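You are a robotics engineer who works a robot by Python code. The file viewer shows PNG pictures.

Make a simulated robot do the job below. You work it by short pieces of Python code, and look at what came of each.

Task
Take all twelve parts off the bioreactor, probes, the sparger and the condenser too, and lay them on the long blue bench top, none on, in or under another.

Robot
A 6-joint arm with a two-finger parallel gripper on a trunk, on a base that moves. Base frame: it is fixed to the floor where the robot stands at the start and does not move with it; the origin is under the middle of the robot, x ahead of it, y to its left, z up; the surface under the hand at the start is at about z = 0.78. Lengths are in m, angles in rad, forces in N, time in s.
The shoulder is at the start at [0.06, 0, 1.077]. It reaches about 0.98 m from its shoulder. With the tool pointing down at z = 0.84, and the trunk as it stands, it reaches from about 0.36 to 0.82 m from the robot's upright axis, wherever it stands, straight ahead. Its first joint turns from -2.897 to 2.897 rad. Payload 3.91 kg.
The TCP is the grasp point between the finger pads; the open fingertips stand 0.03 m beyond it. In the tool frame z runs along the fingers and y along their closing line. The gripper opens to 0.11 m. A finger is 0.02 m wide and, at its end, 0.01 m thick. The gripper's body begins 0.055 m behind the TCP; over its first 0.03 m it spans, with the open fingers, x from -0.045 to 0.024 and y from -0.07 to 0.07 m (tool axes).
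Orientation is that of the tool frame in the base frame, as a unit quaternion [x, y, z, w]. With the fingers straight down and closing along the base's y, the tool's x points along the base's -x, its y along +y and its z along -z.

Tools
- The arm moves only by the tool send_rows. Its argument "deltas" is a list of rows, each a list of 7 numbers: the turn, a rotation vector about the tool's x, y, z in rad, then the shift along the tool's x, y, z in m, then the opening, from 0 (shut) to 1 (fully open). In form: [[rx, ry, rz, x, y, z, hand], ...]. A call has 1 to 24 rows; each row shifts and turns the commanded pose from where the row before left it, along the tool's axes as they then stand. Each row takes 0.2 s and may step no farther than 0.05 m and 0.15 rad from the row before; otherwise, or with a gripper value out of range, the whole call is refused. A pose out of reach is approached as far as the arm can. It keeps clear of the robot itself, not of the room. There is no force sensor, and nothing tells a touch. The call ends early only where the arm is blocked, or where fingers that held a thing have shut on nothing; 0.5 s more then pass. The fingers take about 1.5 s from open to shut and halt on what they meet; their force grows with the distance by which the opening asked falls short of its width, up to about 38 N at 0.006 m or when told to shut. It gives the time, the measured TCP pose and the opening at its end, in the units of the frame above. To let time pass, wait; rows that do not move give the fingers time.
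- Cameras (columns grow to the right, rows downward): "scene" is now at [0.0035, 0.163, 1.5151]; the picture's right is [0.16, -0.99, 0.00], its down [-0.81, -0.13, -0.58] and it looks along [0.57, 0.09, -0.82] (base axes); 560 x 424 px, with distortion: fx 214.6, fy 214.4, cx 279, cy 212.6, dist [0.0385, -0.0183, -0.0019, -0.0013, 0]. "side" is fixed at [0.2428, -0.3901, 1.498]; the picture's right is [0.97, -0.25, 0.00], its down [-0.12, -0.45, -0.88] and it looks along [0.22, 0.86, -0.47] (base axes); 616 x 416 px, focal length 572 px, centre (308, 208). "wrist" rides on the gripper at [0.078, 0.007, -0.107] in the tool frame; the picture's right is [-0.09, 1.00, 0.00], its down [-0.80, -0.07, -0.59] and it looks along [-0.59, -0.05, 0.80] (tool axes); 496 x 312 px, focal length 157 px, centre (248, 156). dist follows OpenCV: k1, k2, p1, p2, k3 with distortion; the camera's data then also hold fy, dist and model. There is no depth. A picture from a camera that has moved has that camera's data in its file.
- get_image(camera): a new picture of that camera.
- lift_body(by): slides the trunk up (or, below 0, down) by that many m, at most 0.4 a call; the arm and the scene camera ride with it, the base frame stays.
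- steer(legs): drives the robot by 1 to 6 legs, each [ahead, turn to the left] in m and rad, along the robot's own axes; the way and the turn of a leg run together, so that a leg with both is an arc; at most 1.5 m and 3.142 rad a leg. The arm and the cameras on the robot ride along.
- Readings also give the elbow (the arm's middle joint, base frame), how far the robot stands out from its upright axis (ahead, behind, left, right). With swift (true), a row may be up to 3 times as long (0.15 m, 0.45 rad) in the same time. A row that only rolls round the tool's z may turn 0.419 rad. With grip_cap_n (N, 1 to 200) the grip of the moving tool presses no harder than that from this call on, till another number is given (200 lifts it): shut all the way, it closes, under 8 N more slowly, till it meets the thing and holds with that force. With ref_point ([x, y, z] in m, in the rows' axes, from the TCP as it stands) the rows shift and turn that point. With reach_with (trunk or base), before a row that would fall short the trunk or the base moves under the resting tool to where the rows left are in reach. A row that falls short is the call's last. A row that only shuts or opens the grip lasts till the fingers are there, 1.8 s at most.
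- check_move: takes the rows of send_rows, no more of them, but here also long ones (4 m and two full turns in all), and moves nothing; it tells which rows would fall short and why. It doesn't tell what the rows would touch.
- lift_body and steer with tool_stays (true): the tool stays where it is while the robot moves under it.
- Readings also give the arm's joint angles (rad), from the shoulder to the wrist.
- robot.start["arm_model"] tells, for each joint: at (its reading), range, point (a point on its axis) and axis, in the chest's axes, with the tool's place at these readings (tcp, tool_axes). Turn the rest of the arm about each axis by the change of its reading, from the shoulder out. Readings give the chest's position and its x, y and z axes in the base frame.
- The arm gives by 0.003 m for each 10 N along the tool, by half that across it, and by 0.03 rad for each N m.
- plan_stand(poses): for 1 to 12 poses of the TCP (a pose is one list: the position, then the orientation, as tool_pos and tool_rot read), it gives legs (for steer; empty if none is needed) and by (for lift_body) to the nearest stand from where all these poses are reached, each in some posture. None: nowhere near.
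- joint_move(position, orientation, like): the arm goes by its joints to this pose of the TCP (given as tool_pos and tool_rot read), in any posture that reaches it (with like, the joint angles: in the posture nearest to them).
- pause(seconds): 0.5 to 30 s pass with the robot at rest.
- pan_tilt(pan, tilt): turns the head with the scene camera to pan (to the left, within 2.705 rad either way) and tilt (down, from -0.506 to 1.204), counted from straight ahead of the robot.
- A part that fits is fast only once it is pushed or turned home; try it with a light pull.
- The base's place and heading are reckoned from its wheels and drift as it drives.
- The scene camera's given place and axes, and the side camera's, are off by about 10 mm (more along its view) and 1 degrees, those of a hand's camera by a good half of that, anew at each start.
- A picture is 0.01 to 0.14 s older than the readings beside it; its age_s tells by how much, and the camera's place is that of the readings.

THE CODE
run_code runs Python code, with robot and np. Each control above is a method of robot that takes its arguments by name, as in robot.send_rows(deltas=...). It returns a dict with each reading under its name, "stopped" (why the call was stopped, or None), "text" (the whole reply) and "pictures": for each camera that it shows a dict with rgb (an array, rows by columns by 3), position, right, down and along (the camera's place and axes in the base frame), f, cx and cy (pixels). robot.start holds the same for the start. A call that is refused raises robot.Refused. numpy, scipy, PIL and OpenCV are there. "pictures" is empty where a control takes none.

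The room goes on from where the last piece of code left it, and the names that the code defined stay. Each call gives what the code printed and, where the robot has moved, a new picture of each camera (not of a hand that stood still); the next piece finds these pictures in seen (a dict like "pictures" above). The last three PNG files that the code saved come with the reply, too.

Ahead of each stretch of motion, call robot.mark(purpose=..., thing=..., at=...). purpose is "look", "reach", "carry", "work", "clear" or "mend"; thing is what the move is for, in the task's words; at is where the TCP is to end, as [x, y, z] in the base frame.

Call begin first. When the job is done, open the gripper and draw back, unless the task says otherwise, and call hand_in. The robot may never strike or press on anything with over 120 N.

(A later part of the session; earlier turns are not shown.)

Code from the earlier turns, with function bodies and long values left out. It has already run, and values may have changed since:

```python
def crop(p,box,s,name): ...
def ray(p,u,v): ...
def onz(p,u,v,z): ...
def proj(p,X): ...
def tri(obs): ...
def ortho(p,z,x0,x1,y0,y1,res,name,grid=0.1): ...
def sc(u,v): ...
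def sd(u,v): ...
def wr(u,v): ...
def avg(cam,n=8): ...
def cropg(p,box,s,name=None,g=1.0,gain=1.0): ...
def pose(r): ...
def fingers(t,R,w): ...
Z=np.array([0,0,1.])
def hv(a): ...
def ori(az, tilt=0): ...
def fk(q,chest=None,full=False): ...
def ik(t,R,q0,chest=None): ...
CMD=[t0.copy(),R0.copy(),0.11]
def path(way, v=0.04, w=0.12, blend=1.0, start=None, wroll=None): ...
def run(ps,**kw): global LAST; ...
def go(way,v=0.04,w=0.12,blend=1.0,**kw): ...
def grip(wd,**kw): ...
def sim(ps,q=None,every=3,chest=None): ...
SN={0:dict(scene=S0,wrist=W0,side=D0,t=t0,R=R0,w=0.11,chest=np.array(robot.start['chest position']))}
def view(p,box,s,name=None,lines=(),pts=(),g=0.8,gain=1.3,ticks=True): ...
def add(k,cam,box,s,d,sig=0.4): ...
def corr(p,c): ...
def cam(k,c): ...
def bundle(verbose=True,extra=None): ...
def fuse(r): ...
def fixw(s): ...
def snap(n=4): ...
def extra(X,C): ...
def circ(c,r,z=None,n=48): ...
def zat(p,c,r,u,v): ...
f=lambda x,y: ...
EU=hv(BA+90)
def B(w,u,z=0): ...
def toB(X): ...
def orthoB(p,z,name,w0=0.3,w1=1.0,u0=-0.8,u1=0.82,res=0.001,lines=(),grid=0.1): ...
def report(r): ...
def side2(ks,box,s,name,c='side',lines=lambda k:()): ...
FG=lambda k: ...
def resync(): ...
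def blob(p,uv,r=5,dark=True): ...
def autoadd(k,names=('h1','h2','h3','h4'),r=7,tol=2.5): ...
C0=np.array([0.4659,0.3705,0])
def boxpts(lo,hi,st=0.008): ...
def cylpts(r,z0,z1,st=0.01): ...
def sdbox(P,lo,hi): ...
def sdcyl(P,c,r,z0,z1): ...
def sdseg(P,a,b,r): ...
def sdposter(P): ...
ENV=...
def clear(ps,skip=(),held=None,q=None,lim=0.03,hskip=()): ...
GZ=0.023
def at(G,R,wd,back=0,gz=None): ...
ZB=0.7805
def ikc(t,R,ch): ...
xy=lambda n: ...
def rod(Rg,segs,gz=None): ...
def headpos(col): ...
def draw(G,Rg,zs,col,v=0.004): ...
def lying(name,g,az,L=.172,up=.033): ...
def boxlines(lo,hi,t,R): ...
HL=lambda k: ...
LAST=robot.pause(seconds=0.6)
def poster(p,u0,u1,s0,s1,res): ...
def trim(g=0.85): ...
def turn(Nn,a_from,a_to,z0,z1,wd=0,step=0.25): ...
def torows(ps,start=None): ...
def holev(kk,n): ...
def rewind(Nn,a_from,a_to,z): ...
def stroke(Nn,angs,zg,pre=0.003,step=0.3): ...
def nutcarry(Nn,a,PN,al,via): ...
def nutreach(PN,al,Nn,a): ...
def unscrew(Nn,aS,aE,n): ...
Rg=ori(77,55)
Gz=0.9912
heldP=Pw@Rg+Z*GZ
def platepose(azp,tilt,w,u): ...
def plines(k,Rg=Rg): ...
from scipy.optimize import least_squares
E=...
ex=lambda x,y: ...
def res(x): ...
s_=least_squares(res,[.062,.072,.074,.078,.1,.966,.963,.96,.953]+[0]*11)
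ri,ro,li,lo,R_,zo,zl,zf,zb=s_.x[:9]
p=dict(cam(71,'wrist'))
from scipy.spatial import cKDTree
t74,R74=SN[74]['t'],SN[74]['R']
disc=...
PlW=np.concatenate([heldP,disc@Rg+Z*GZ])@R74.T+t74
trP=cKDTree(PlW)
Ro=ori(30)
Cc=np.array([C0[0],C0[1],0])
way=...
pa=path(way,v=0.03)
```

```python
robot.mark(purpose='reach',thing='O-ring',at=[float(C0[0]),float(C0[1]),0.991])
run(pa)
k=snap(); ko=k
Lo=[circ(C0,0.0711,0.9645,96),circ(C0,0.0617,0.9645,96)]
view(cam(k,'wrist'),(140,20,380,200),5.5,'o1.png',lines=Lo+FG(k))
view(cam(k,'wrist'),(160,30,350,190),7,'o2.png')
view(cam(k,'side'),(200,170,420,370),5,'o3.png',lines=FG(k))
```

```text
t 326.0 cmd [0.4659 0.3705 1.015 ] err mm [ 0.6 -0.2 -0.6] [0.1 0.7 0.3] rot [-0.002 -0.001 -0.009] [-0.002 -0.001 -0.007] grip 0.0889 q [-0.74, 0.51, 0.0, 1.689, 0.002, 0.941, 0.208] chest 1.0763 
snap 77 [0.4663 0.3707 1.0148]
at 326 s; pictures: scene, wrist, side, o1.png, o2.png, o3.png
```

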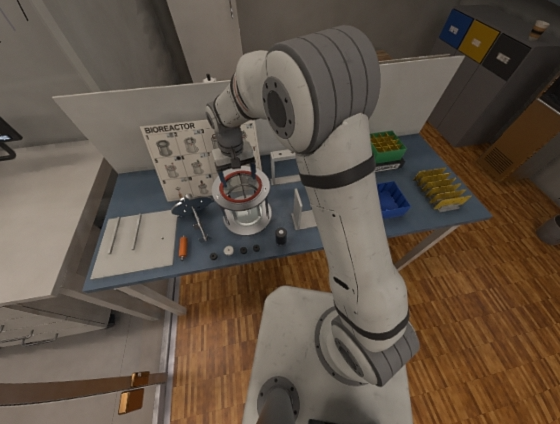

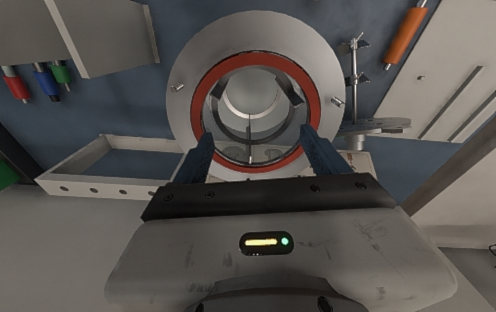

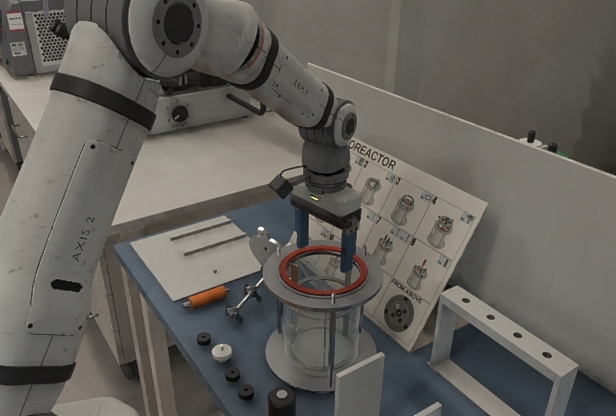

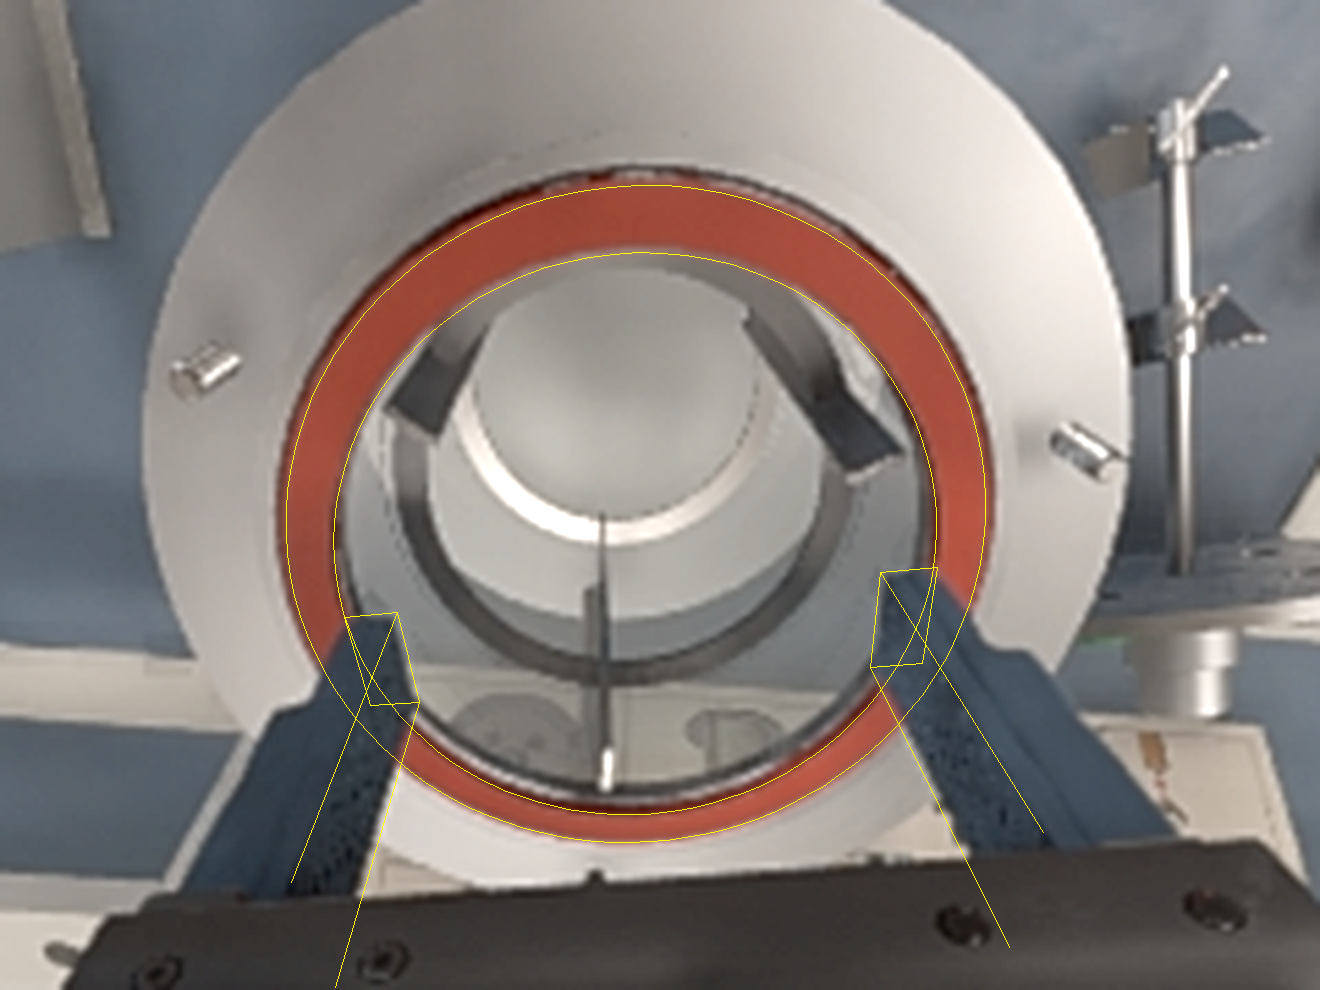

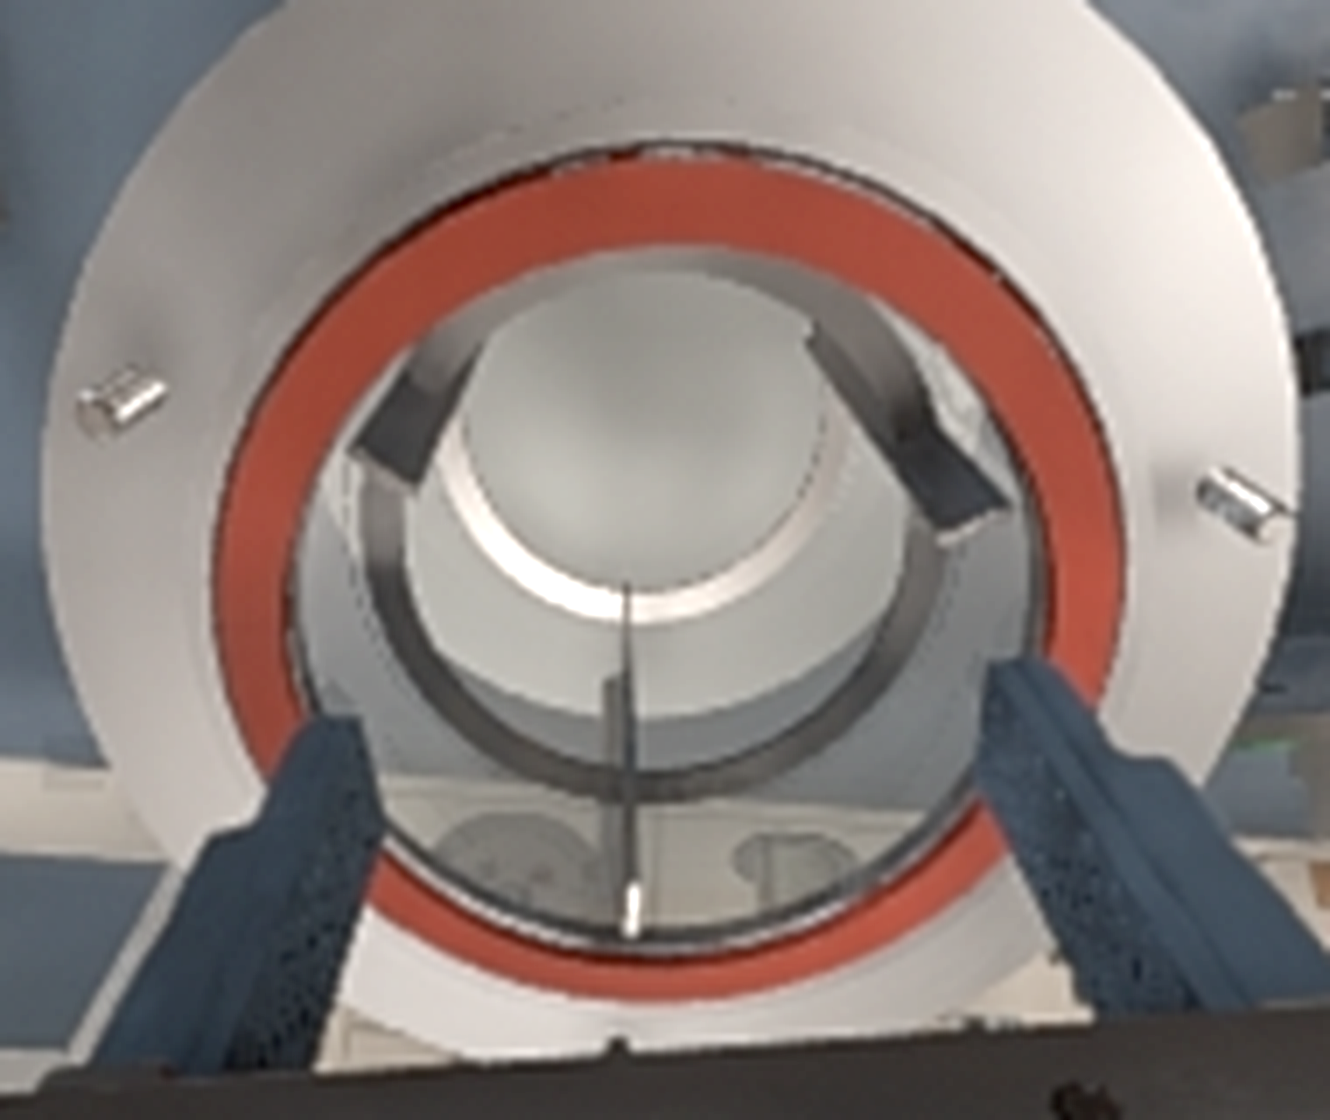

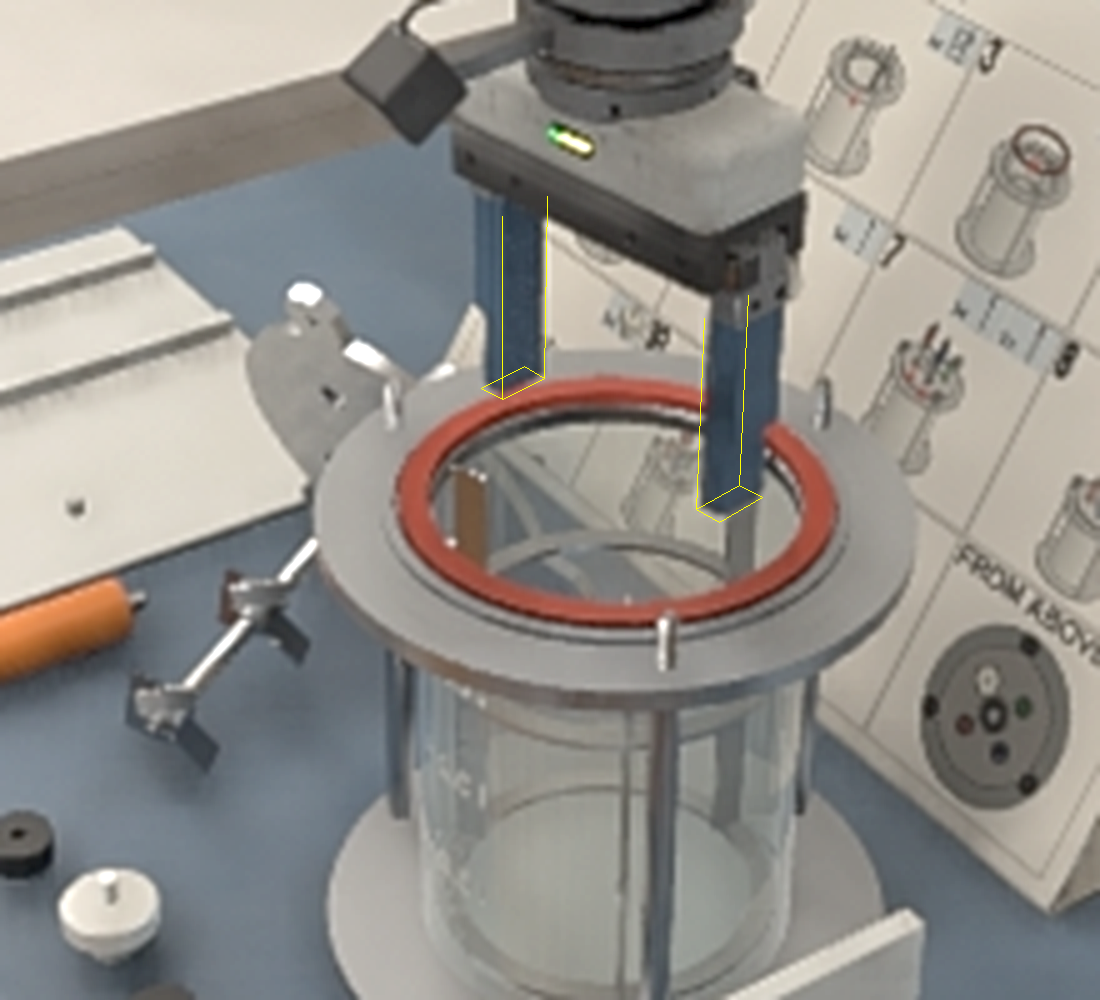

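```python
Go=Cc-hv(30)*0.0008
go([(Go+Z*0.9912,Ro,0.094)],v=0.008,blend=0.7)
print(fuse(LAST)[0])
k=snap()
view(cam(k,'side'),(270,210,380,310),10,'o1.png',lines=FG(k))
view(cam(k,'wrist'),(160,30,350,190),7,'o2.png',lines=Lo)
```

```text
t 327.4 cmd [0.4652 0.3701 0.9912] err mm [ 0.6  0.5 -1.6] [ 1.1 -0.1 -2. ] rot [-0.002 -0.001 -0.009] [-0.002 -0.001 -0.007] grip 0.092 q [-0.738, 0.543, 0.0, 1.714, 0.002, 0.883, 0.206] chest 1.0763 
[0.4661 0.3703 0.9894]
snap 78 [0.4661 0.3703 0.9894]
at 327 s; pictures: scene, wrist, side, o1.png, o2.png
```

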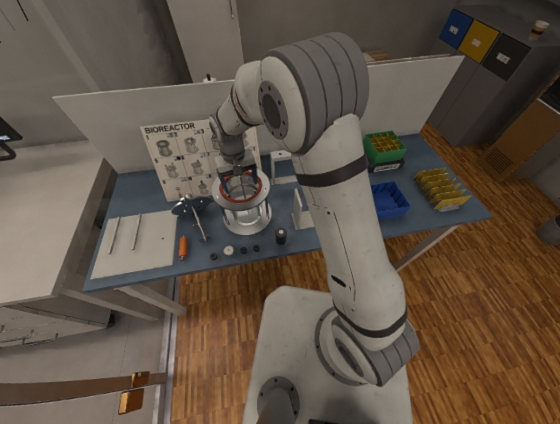

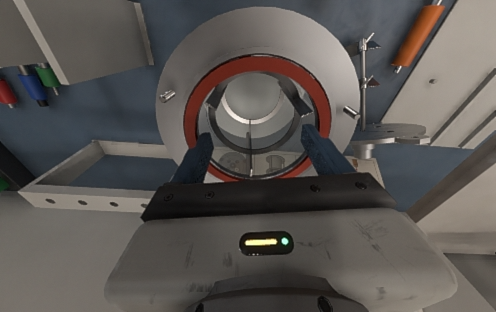

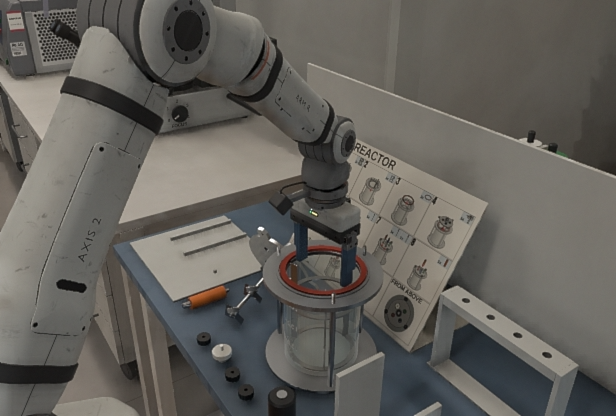

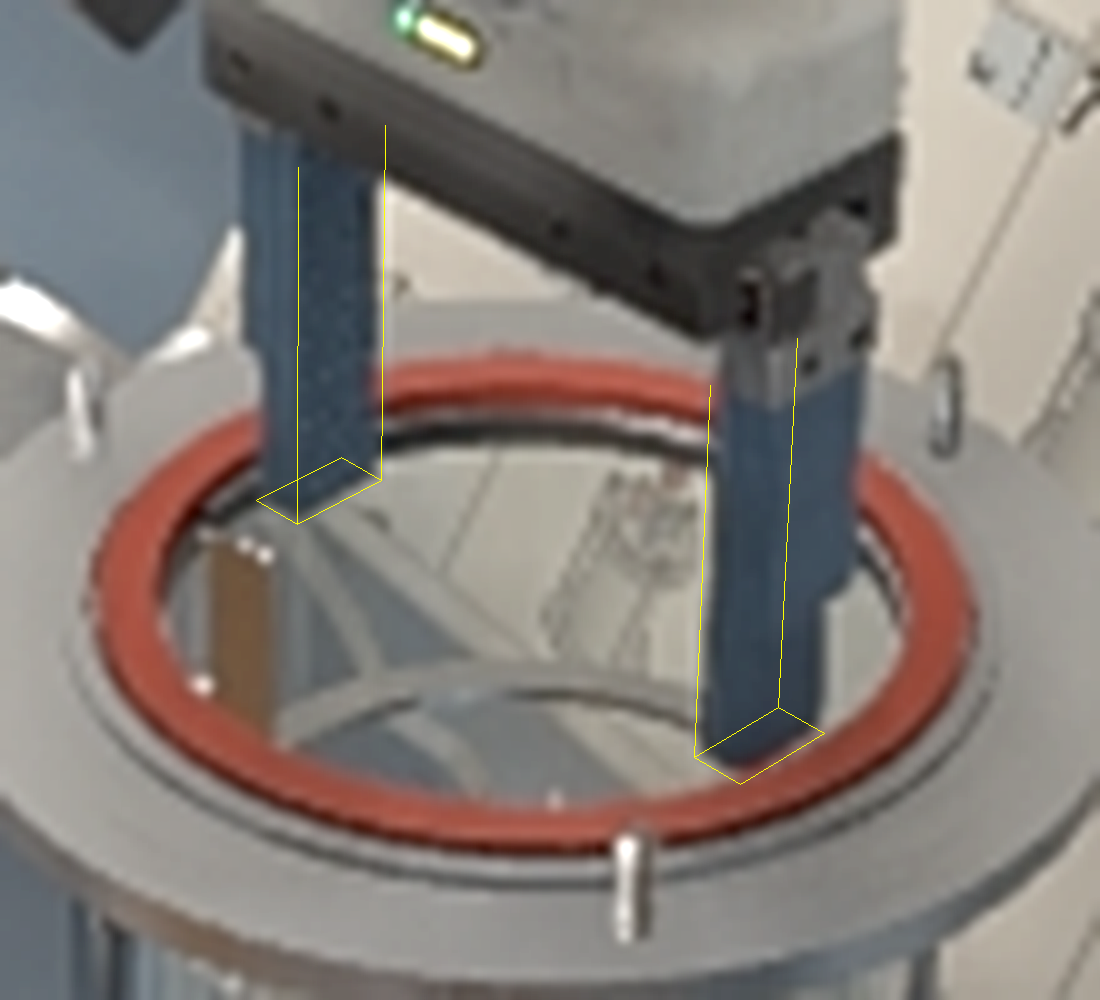

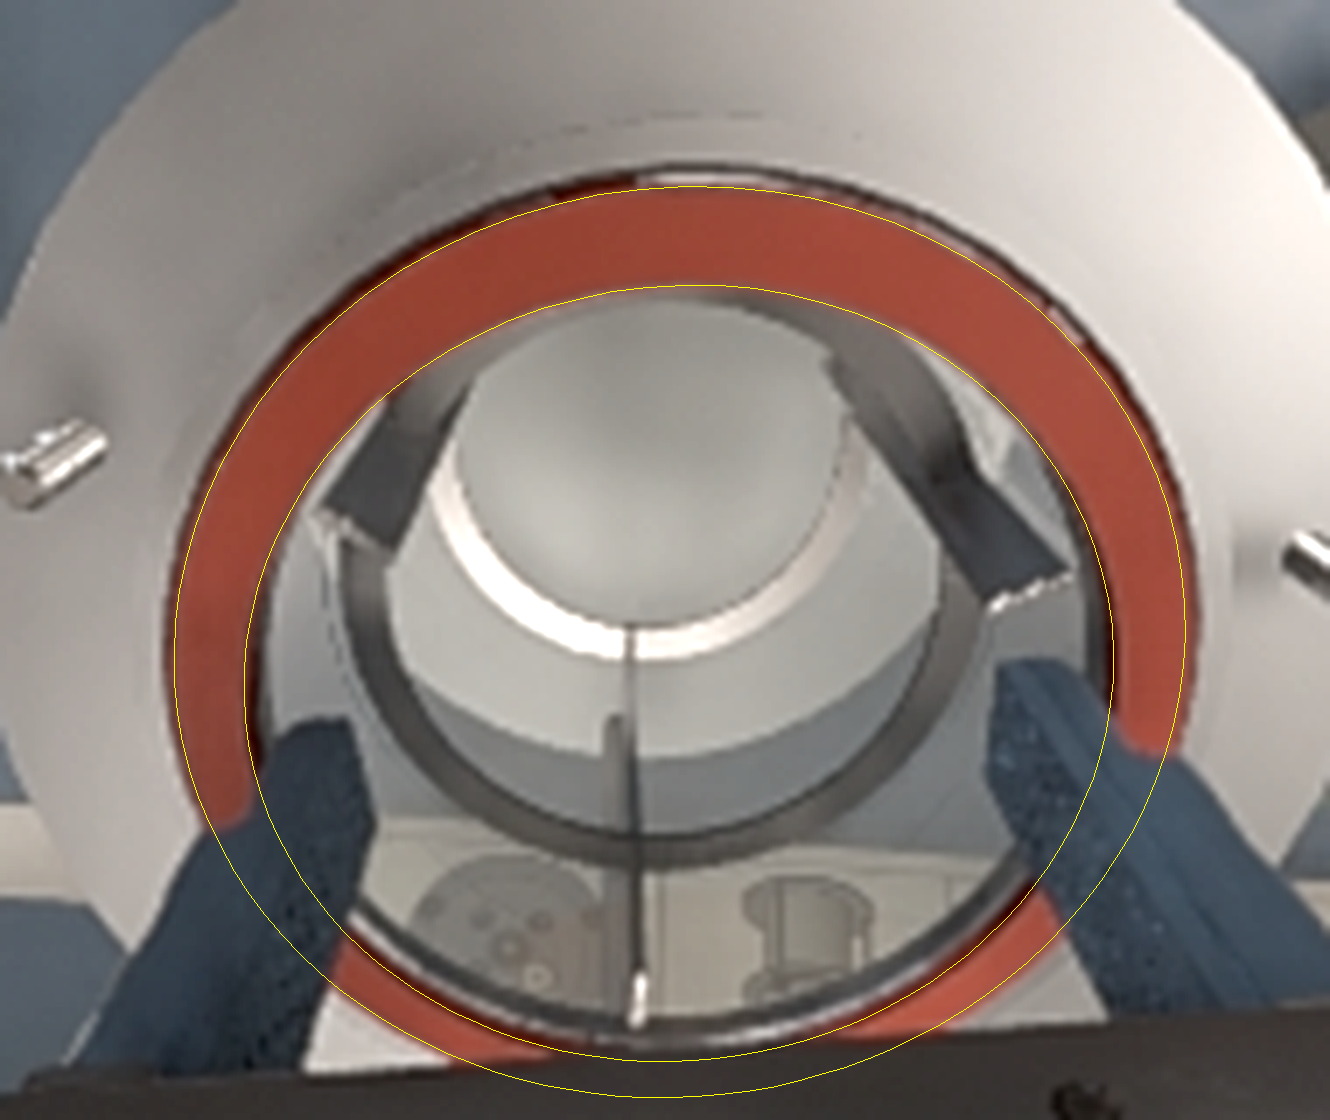

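```python
run([(Go+Z*0.992,Ro,0.098),(Go+Z*0.992,Ro,0.11)],grip_cap_n=20)
k=snap()
view(cam(k,'side'),(270,210,380,310),10,'o1.png')
view(cam(k,'wrist'),(160,30,350,190),7,'o2.png',lines=Lo)
```

```text
t 332.9 cmd [0.4652 0.3701 0.992 ] err mm [ 1.2  0.9 -2.6] [-0.3  0.1 -0.6] rot [-0.002 -0.001 -0.009] [-0.002 -0.001 -0.007] grip 0.1057 q [-0.74, 0.539, 0.0, 1.716, 0.002, 0.885, 0.208] chest 1.0769 
snap 79 [0.4657 0.3706 0.9904]
at 333 s; pictures: scene, wrist, side, o1.png, o2.png
```

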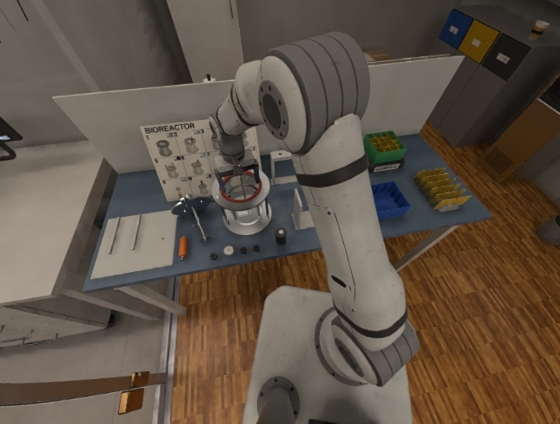

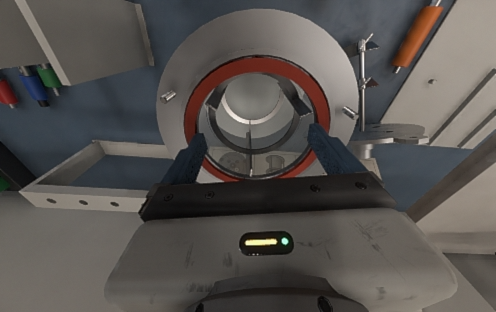

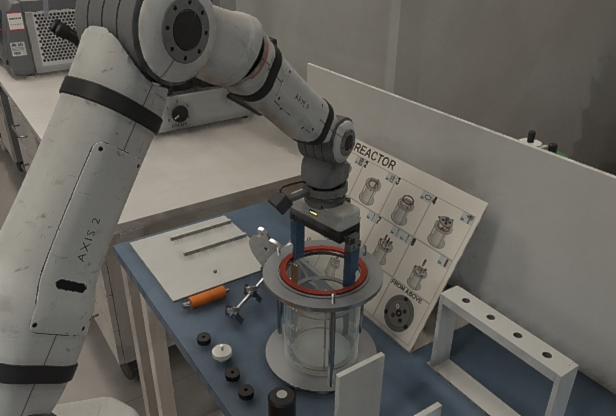

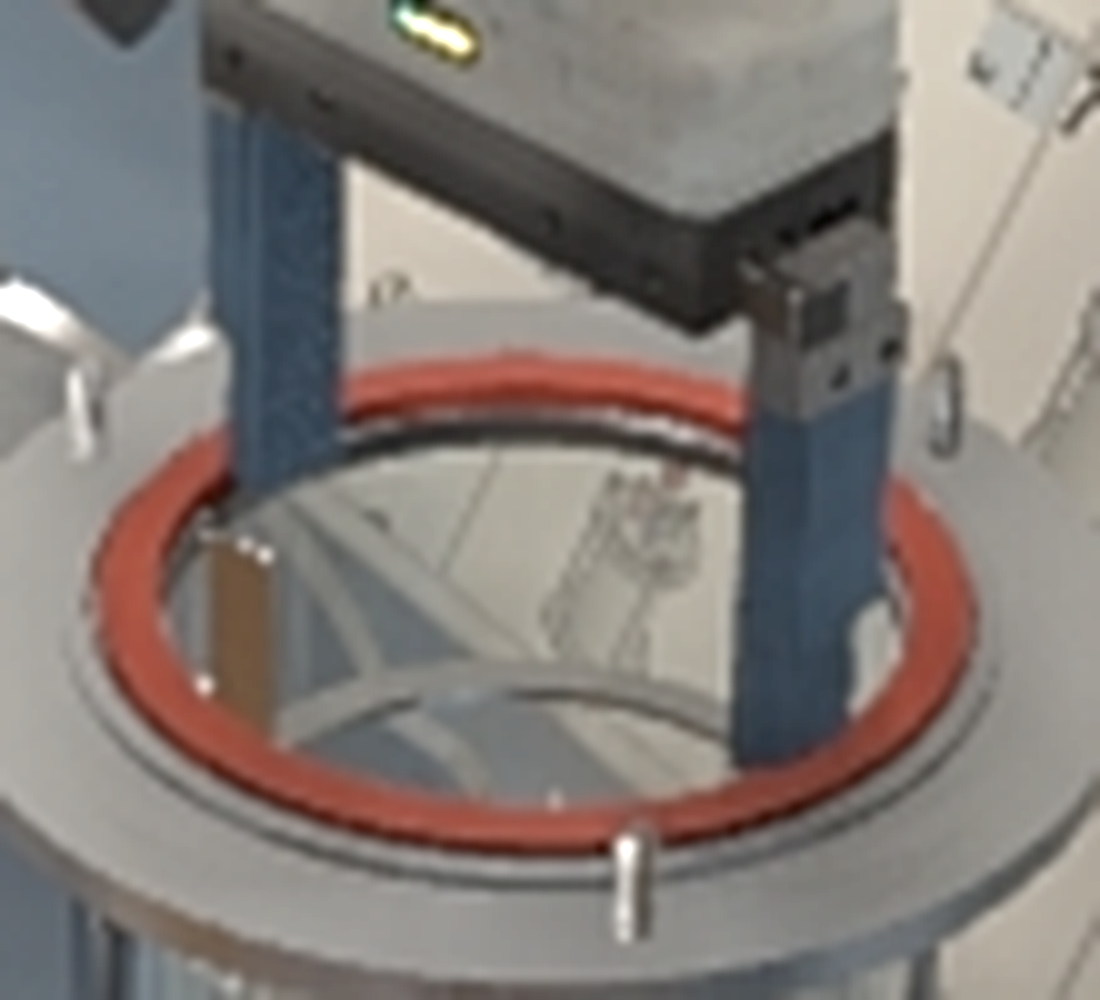

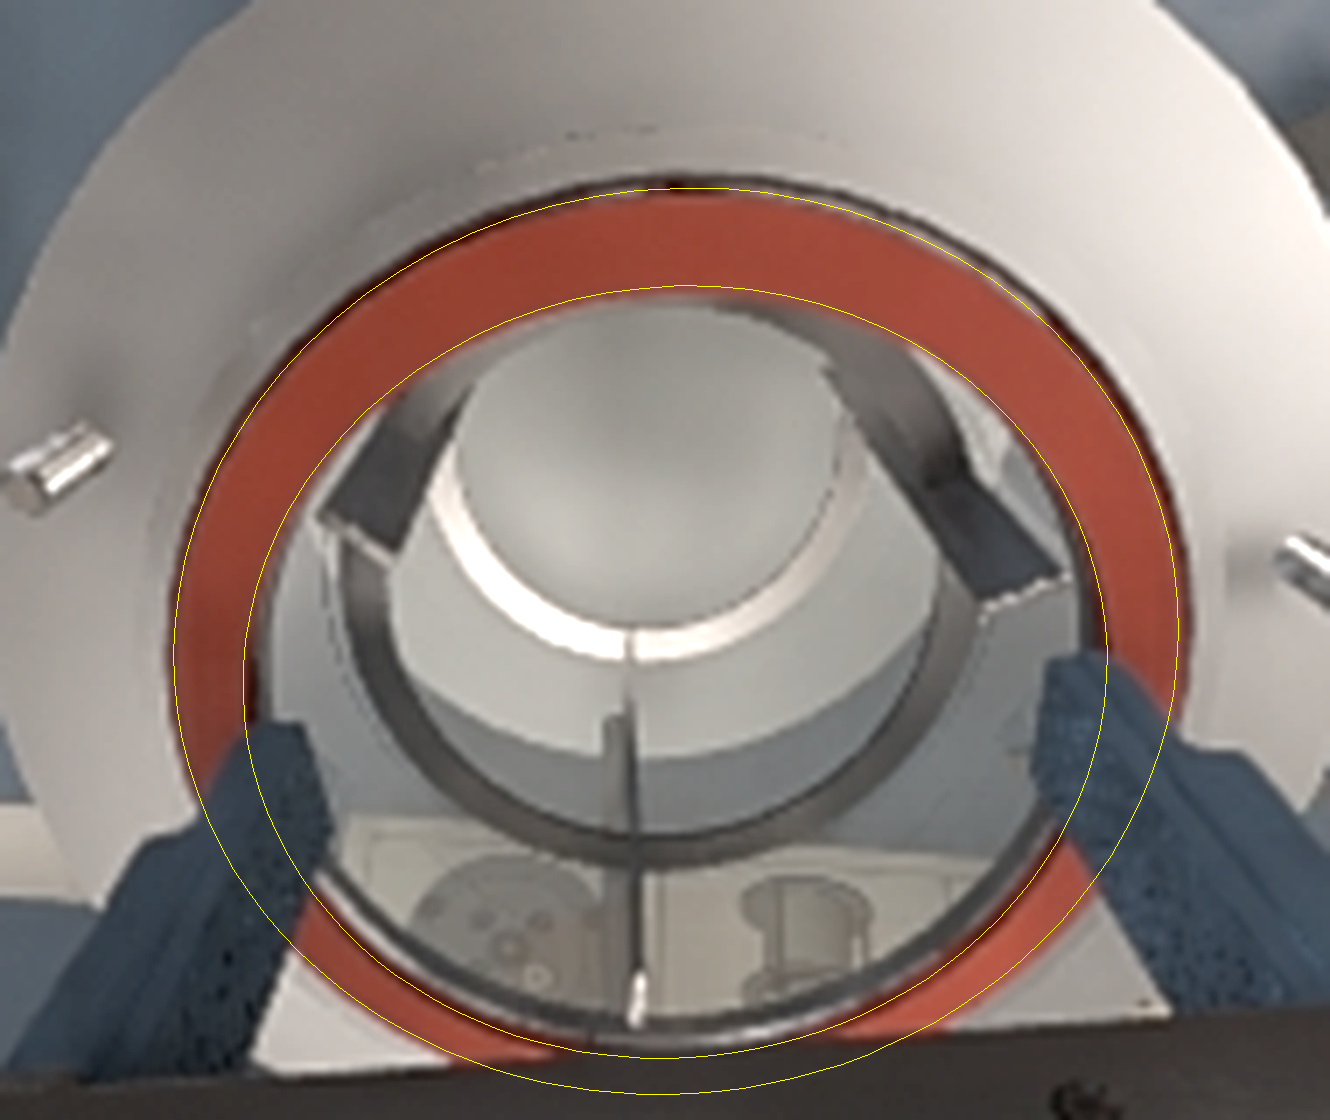

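```python
print(LAST['text'][:300])
robot.mark(purpose='work',thing='O-ring',at=[float(Go[0]),float(Go[1]),1.002])
go([(Go+Z*1.002,Ro,0.11)],v=0.002,blend=0.7)
k=snap()
view(cam(k,'side'),(260,210,390,310),9,'o1.png')
view(cam(k,'wrist'),(160,30,350,190),7,'o2.png',lines=[l+Z*0.01 for l in Lo])
```

```text
time: 332.9
tool_pos: [0.4664, 0.371, 0.9894]
tool_rot: [-0.263, 0.965, 0.001, 0.0]
grip_width: 0.1057
joint angles: [-0.74, 0.539, 0.0, 1.716, 0.002, 0.885, 0.208]
elbow: [0.2369, 0.1587, 1.402]
joints allow a turn about the tool's z of: [2.793, -3.142]
trunk travel left (down, up): [-0.502, 0.108]
t 334.7 cmd [0.4652 0.3701 1.002 ] err mm [-0.  -0.6 -0.3] [-0.  -1.2 -0.2] rot [-0.002 -0.001 -0.009] [-0.002 -0.    -0.007] grip 0.1057 q [-0.738, 0.524, 0.0, 1.709, 0.002, 0.908, 0.206] chest 1.0769 
snap 80 [0.4652 0.3692 1.0018]
at 335 s; pictures: scene, wrist, side, o1.png, o2.png
```

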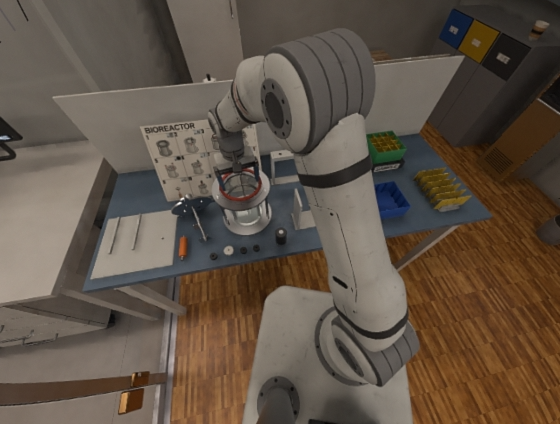

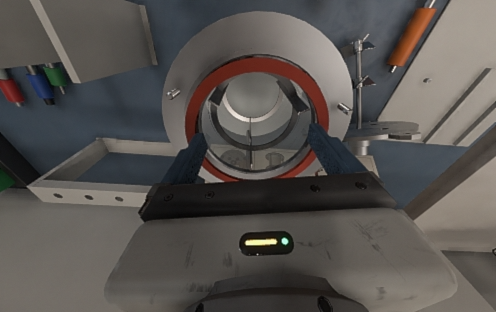

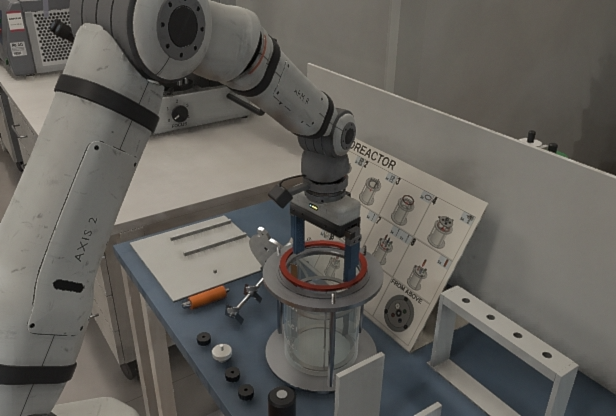

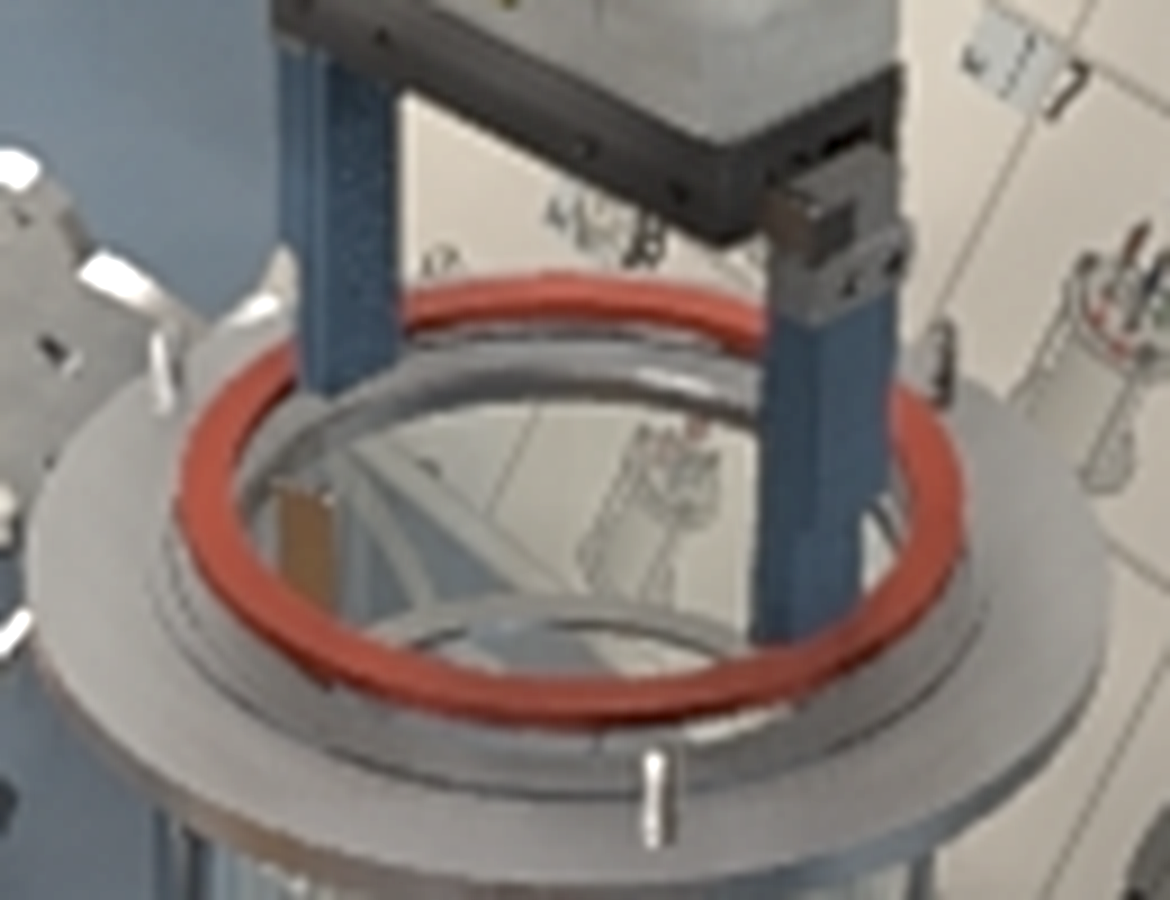

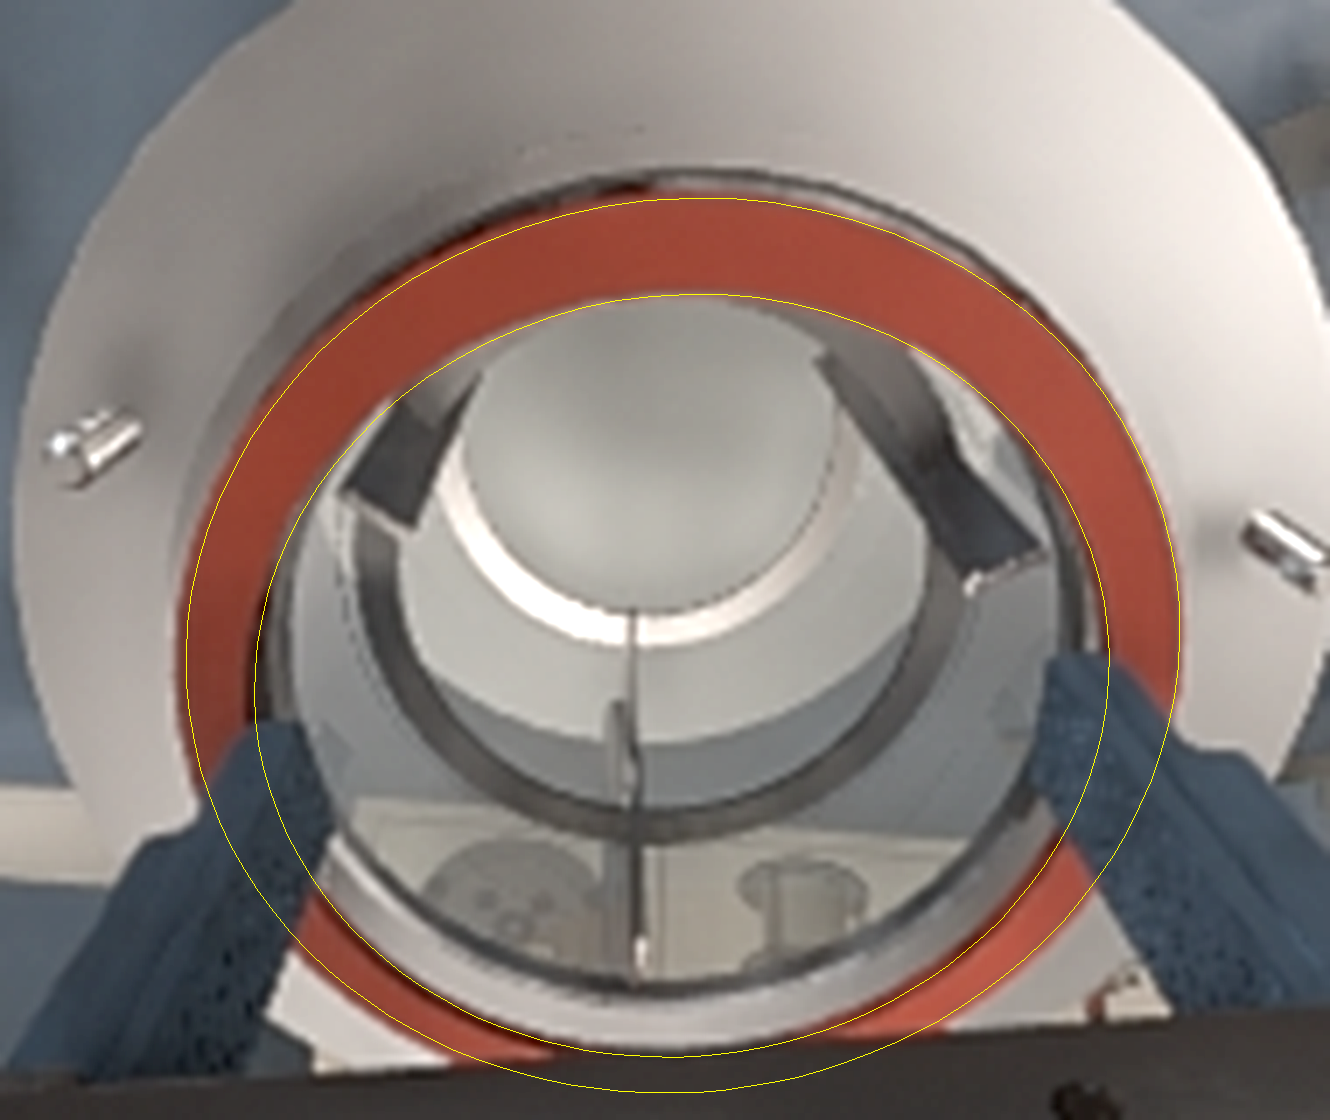

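```python
ENV.pop('oring',None)
heldO=np.concatenate([cylpts(0.072,0.025,0.031),cylpts(0.062,0.025,0.031)])
PO=B(0.738,-0.288,0); Rc=ori(10)
way=[(Go+Z*1.04,Ro,0.11),(B(0.585,0.12,1.052),ori(28),0.11),(B(0.69,-0.22,1.04),ori(14),0.11),(B(0.725,-0.288,1.0),ori(10),0.11),(PO+Z*0.93,Rc,0.11),(PO+Z*0.865,Rc,0.11)]
pa=path(way,v=0.034,blend=1.3)
clear(pa,held=heldO,lim=0.045); qq=sim(pa); print(len(pa))
pb=path([(PO+Z*0.8115,Rc,0.11)],start=pa[-1],v=0.012); clear(pb,held=heldO,q=qq,lim=0.045)
orthoB(cam(73,'scene'),ZB,'o1.png',w0=0.35,w1=0.95,u0=-0.6,u1=0.2,res=0.0007,lines=[circ(PO,0.072,ZB),circ(B(0.62,-0.03,0),0.058,ZB)])
```

```text
clearances: held-studs 12mm@0, held-flange 16mm@0, fing-flange 17mm@0, held-stand 18mm@0, fing-stand 19mm@0, fing-studs 20mm@0, held-scale 38mm@20, fing-scale 38mm@21, held-rack 43mm@17
0 [0.465 0.37  1.009] [-0.74  0.51  0.    1.7   0.    0.92  0.21] dq 0.01 
3 [0.497 0.328 1.048] [-0.64  0.46  0.    1.67  0.    1.01  0.15] dq 0.05 
6 [0.558 0.248 1.049] [-0.46  0.48  0.    1.63  0.    1.03  0.03] dq 0.06 
9 [0.619 0.168 1.046] [-0.29  0.55  0.    1.53  0.    1.06 -0.07] dq 0.06 
12 [0.681 0.087 1.042] [-0.14  0.66  0.    1.35  0.    1.13 -0.16] dq 0.07 
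15 [0.743 0.013 1.026] [-0.02  0.83  0.    1.08  0.    1.23 -0.2 ] dq 0.10 
18 [ 0.787 -0.019  0.956] [ 0.03  1.05  0.    0.86  0.    1.24 -0.2 ] dq 0.06 
21 [ 0.792 -0.017  0.872] [ 0.02  1.16  0.    0.86  0.    1.13 -0.2 ] dq 0.03 
22 [ 0.792 -0.017  0.865] [ 0.02  1.17  0.    0.86  0.    1.12 -0.2 ] dq 0.01 
23
clearances: held-bench 0mm@6, fing-bench 1mm@6, held-red 23mm@4, held-scale 38mm@4, fing-scale 38mm@4, body-scale 43mm@4
at 335 s; pictures: o1.png
```

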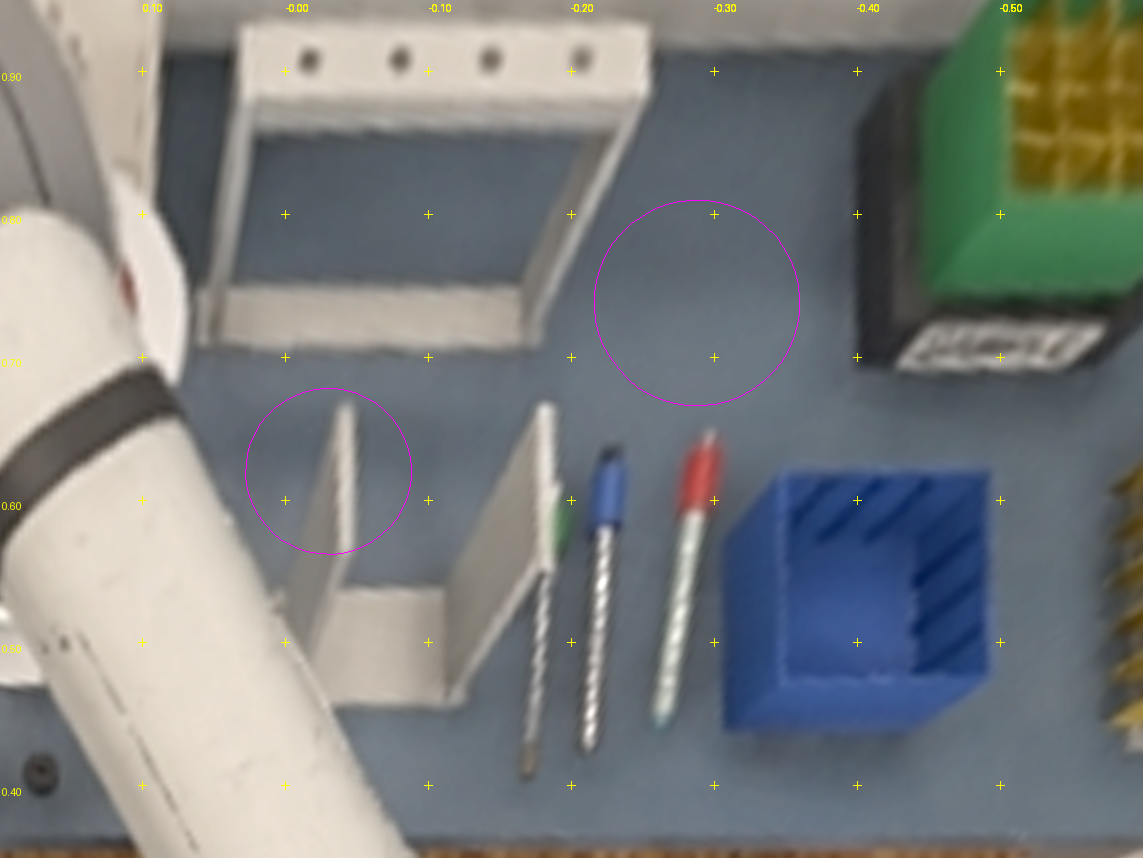

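```python
robot.mark(purpose='carry',thing='O-ring',at=[float(PO[0]),float(PO[1]),0.811])
run(pa)
k=snap()
view(cam(k,'wrist'),(80,0,430,220),3.6,'o1.png',lines=[circ(PO,0.072,ZB)])
```

```text
t 339.7 cmd [ 0.792  -0.0168  0.865 ] err mm [ 2.6  1.5 -1.6] [2.1 0.4 0.5] rot [-0.004 -0.    -0.002] [-0.002 -0.003 -0.003] grip 0.1057 q [0.023, 1.176, 0.0, 0.841, 0.003, 1.122, -0.202] chest 1.0769 
snap 81 [ 0.7944 -0.0159  0.8644]
at 340 s; pictures: scene, wrist, side, o1.png
```

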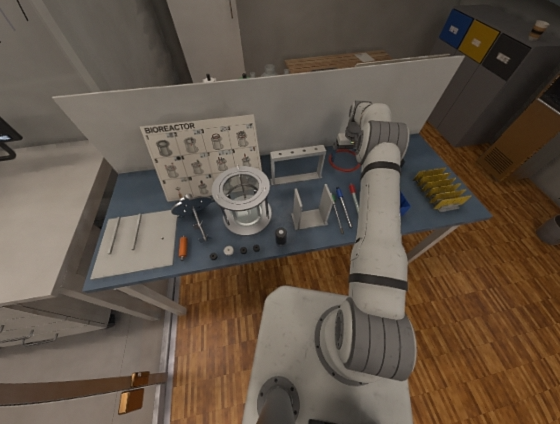

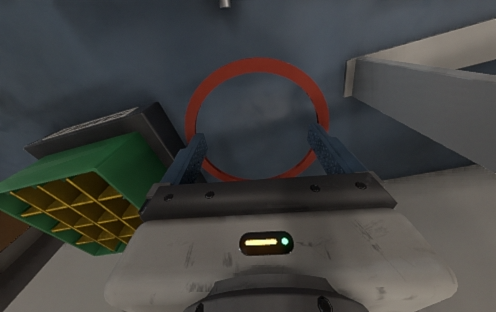

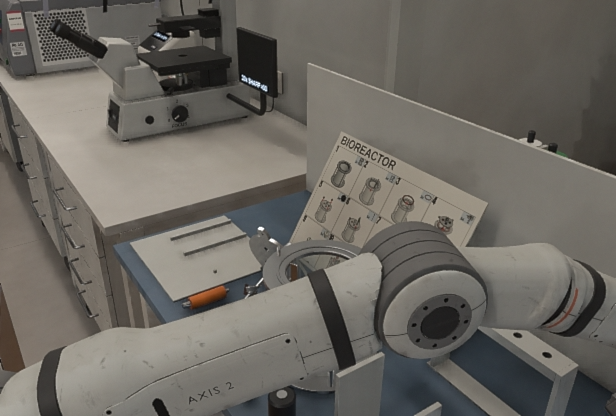

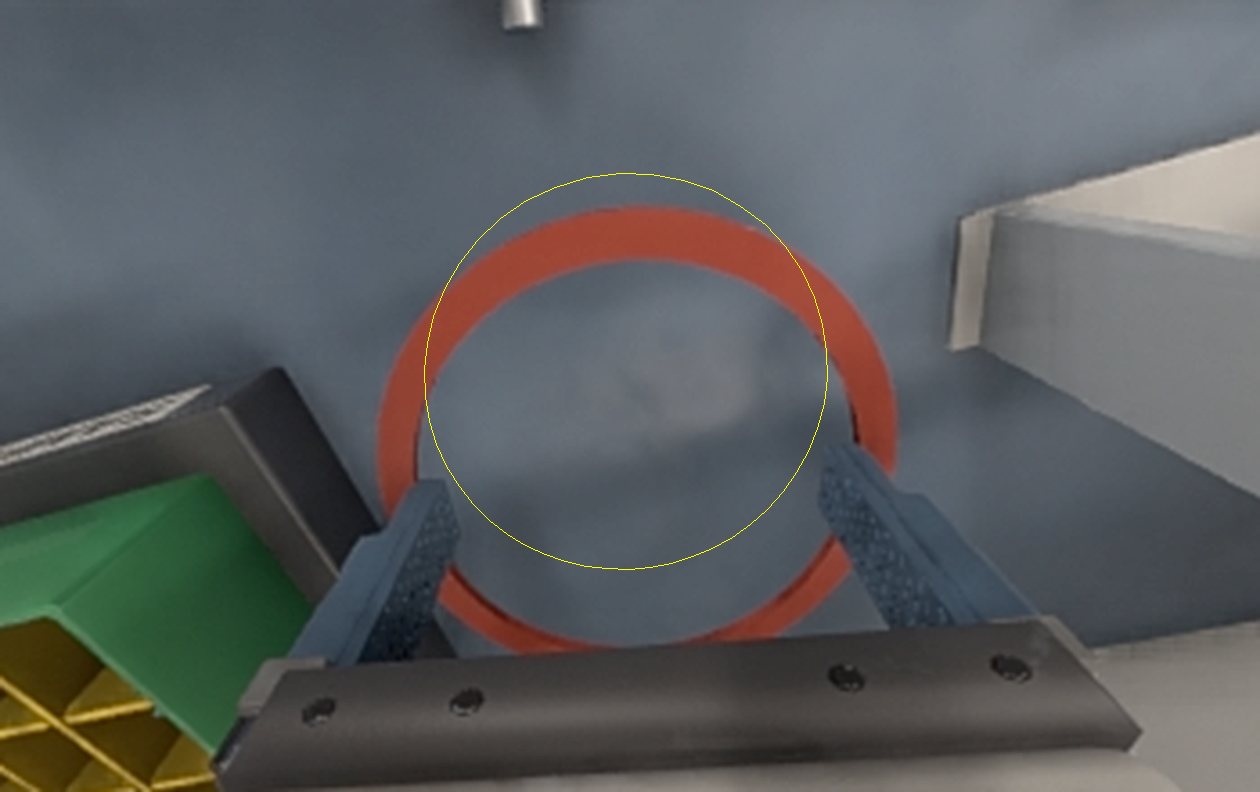

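```python
p1=path([(PO+Z*0.82,Rc,0.11)],v=0.016,blend=0.7)
p2=path([(PO+Z*0.811,Rc,0.11)],v=0.004,blend=0.5,start=p1[-1])
run(p1+p2)
assert fuse(LAST)[0][2]<0.8145
robot.mark(purpose='clear',thing='O-ring',at=[float(PO[0]),float(PO[1]),0.811])
grip(0.092)
k=snap()
view(cam(k,'wrist'),(80,0,430,220),3.6,'o1.png',lines=[circ(PO,0.072,ZB+0.005)])
view(cam(77,'wrist'),(195,60,315,170),10,'o2.png')
view(cam(77,'side'),(275,245,375,375),9,'o3.png')
```

```text
t 341.9 cmd [ 0.792  -0.0168  0.811 ] err mm [ 2.5  2.8 -0.7] [2.6 1.9 0.4] rot [-0.002 -0.002 -0.006] [-0.002 -0.002 -0.004] grip 0.1057 q [0.021, 1.262, 0.0, 0.815, 0.003, 1.063, -0.201] chest 1.077 
t 342.7 cmd [ 0.792  -0.0168  0.811 ] err mm [ 2.7  2.9 -0.6] [2.9 1.7 1. ] rot [-0.002 -0.    -0.006] [-0.001 -0.002 -0.004] grip 0.0919 q [0.021, 1.262, 0.0, 0.813, 0.002, 1.065, -0.201] chest 1.0769 
snap 82 [ 0.7948 -0.0145  0.8112]
at 343 s; pictures: scene, wrist, side, o1.png, o2.png, o3.png
```

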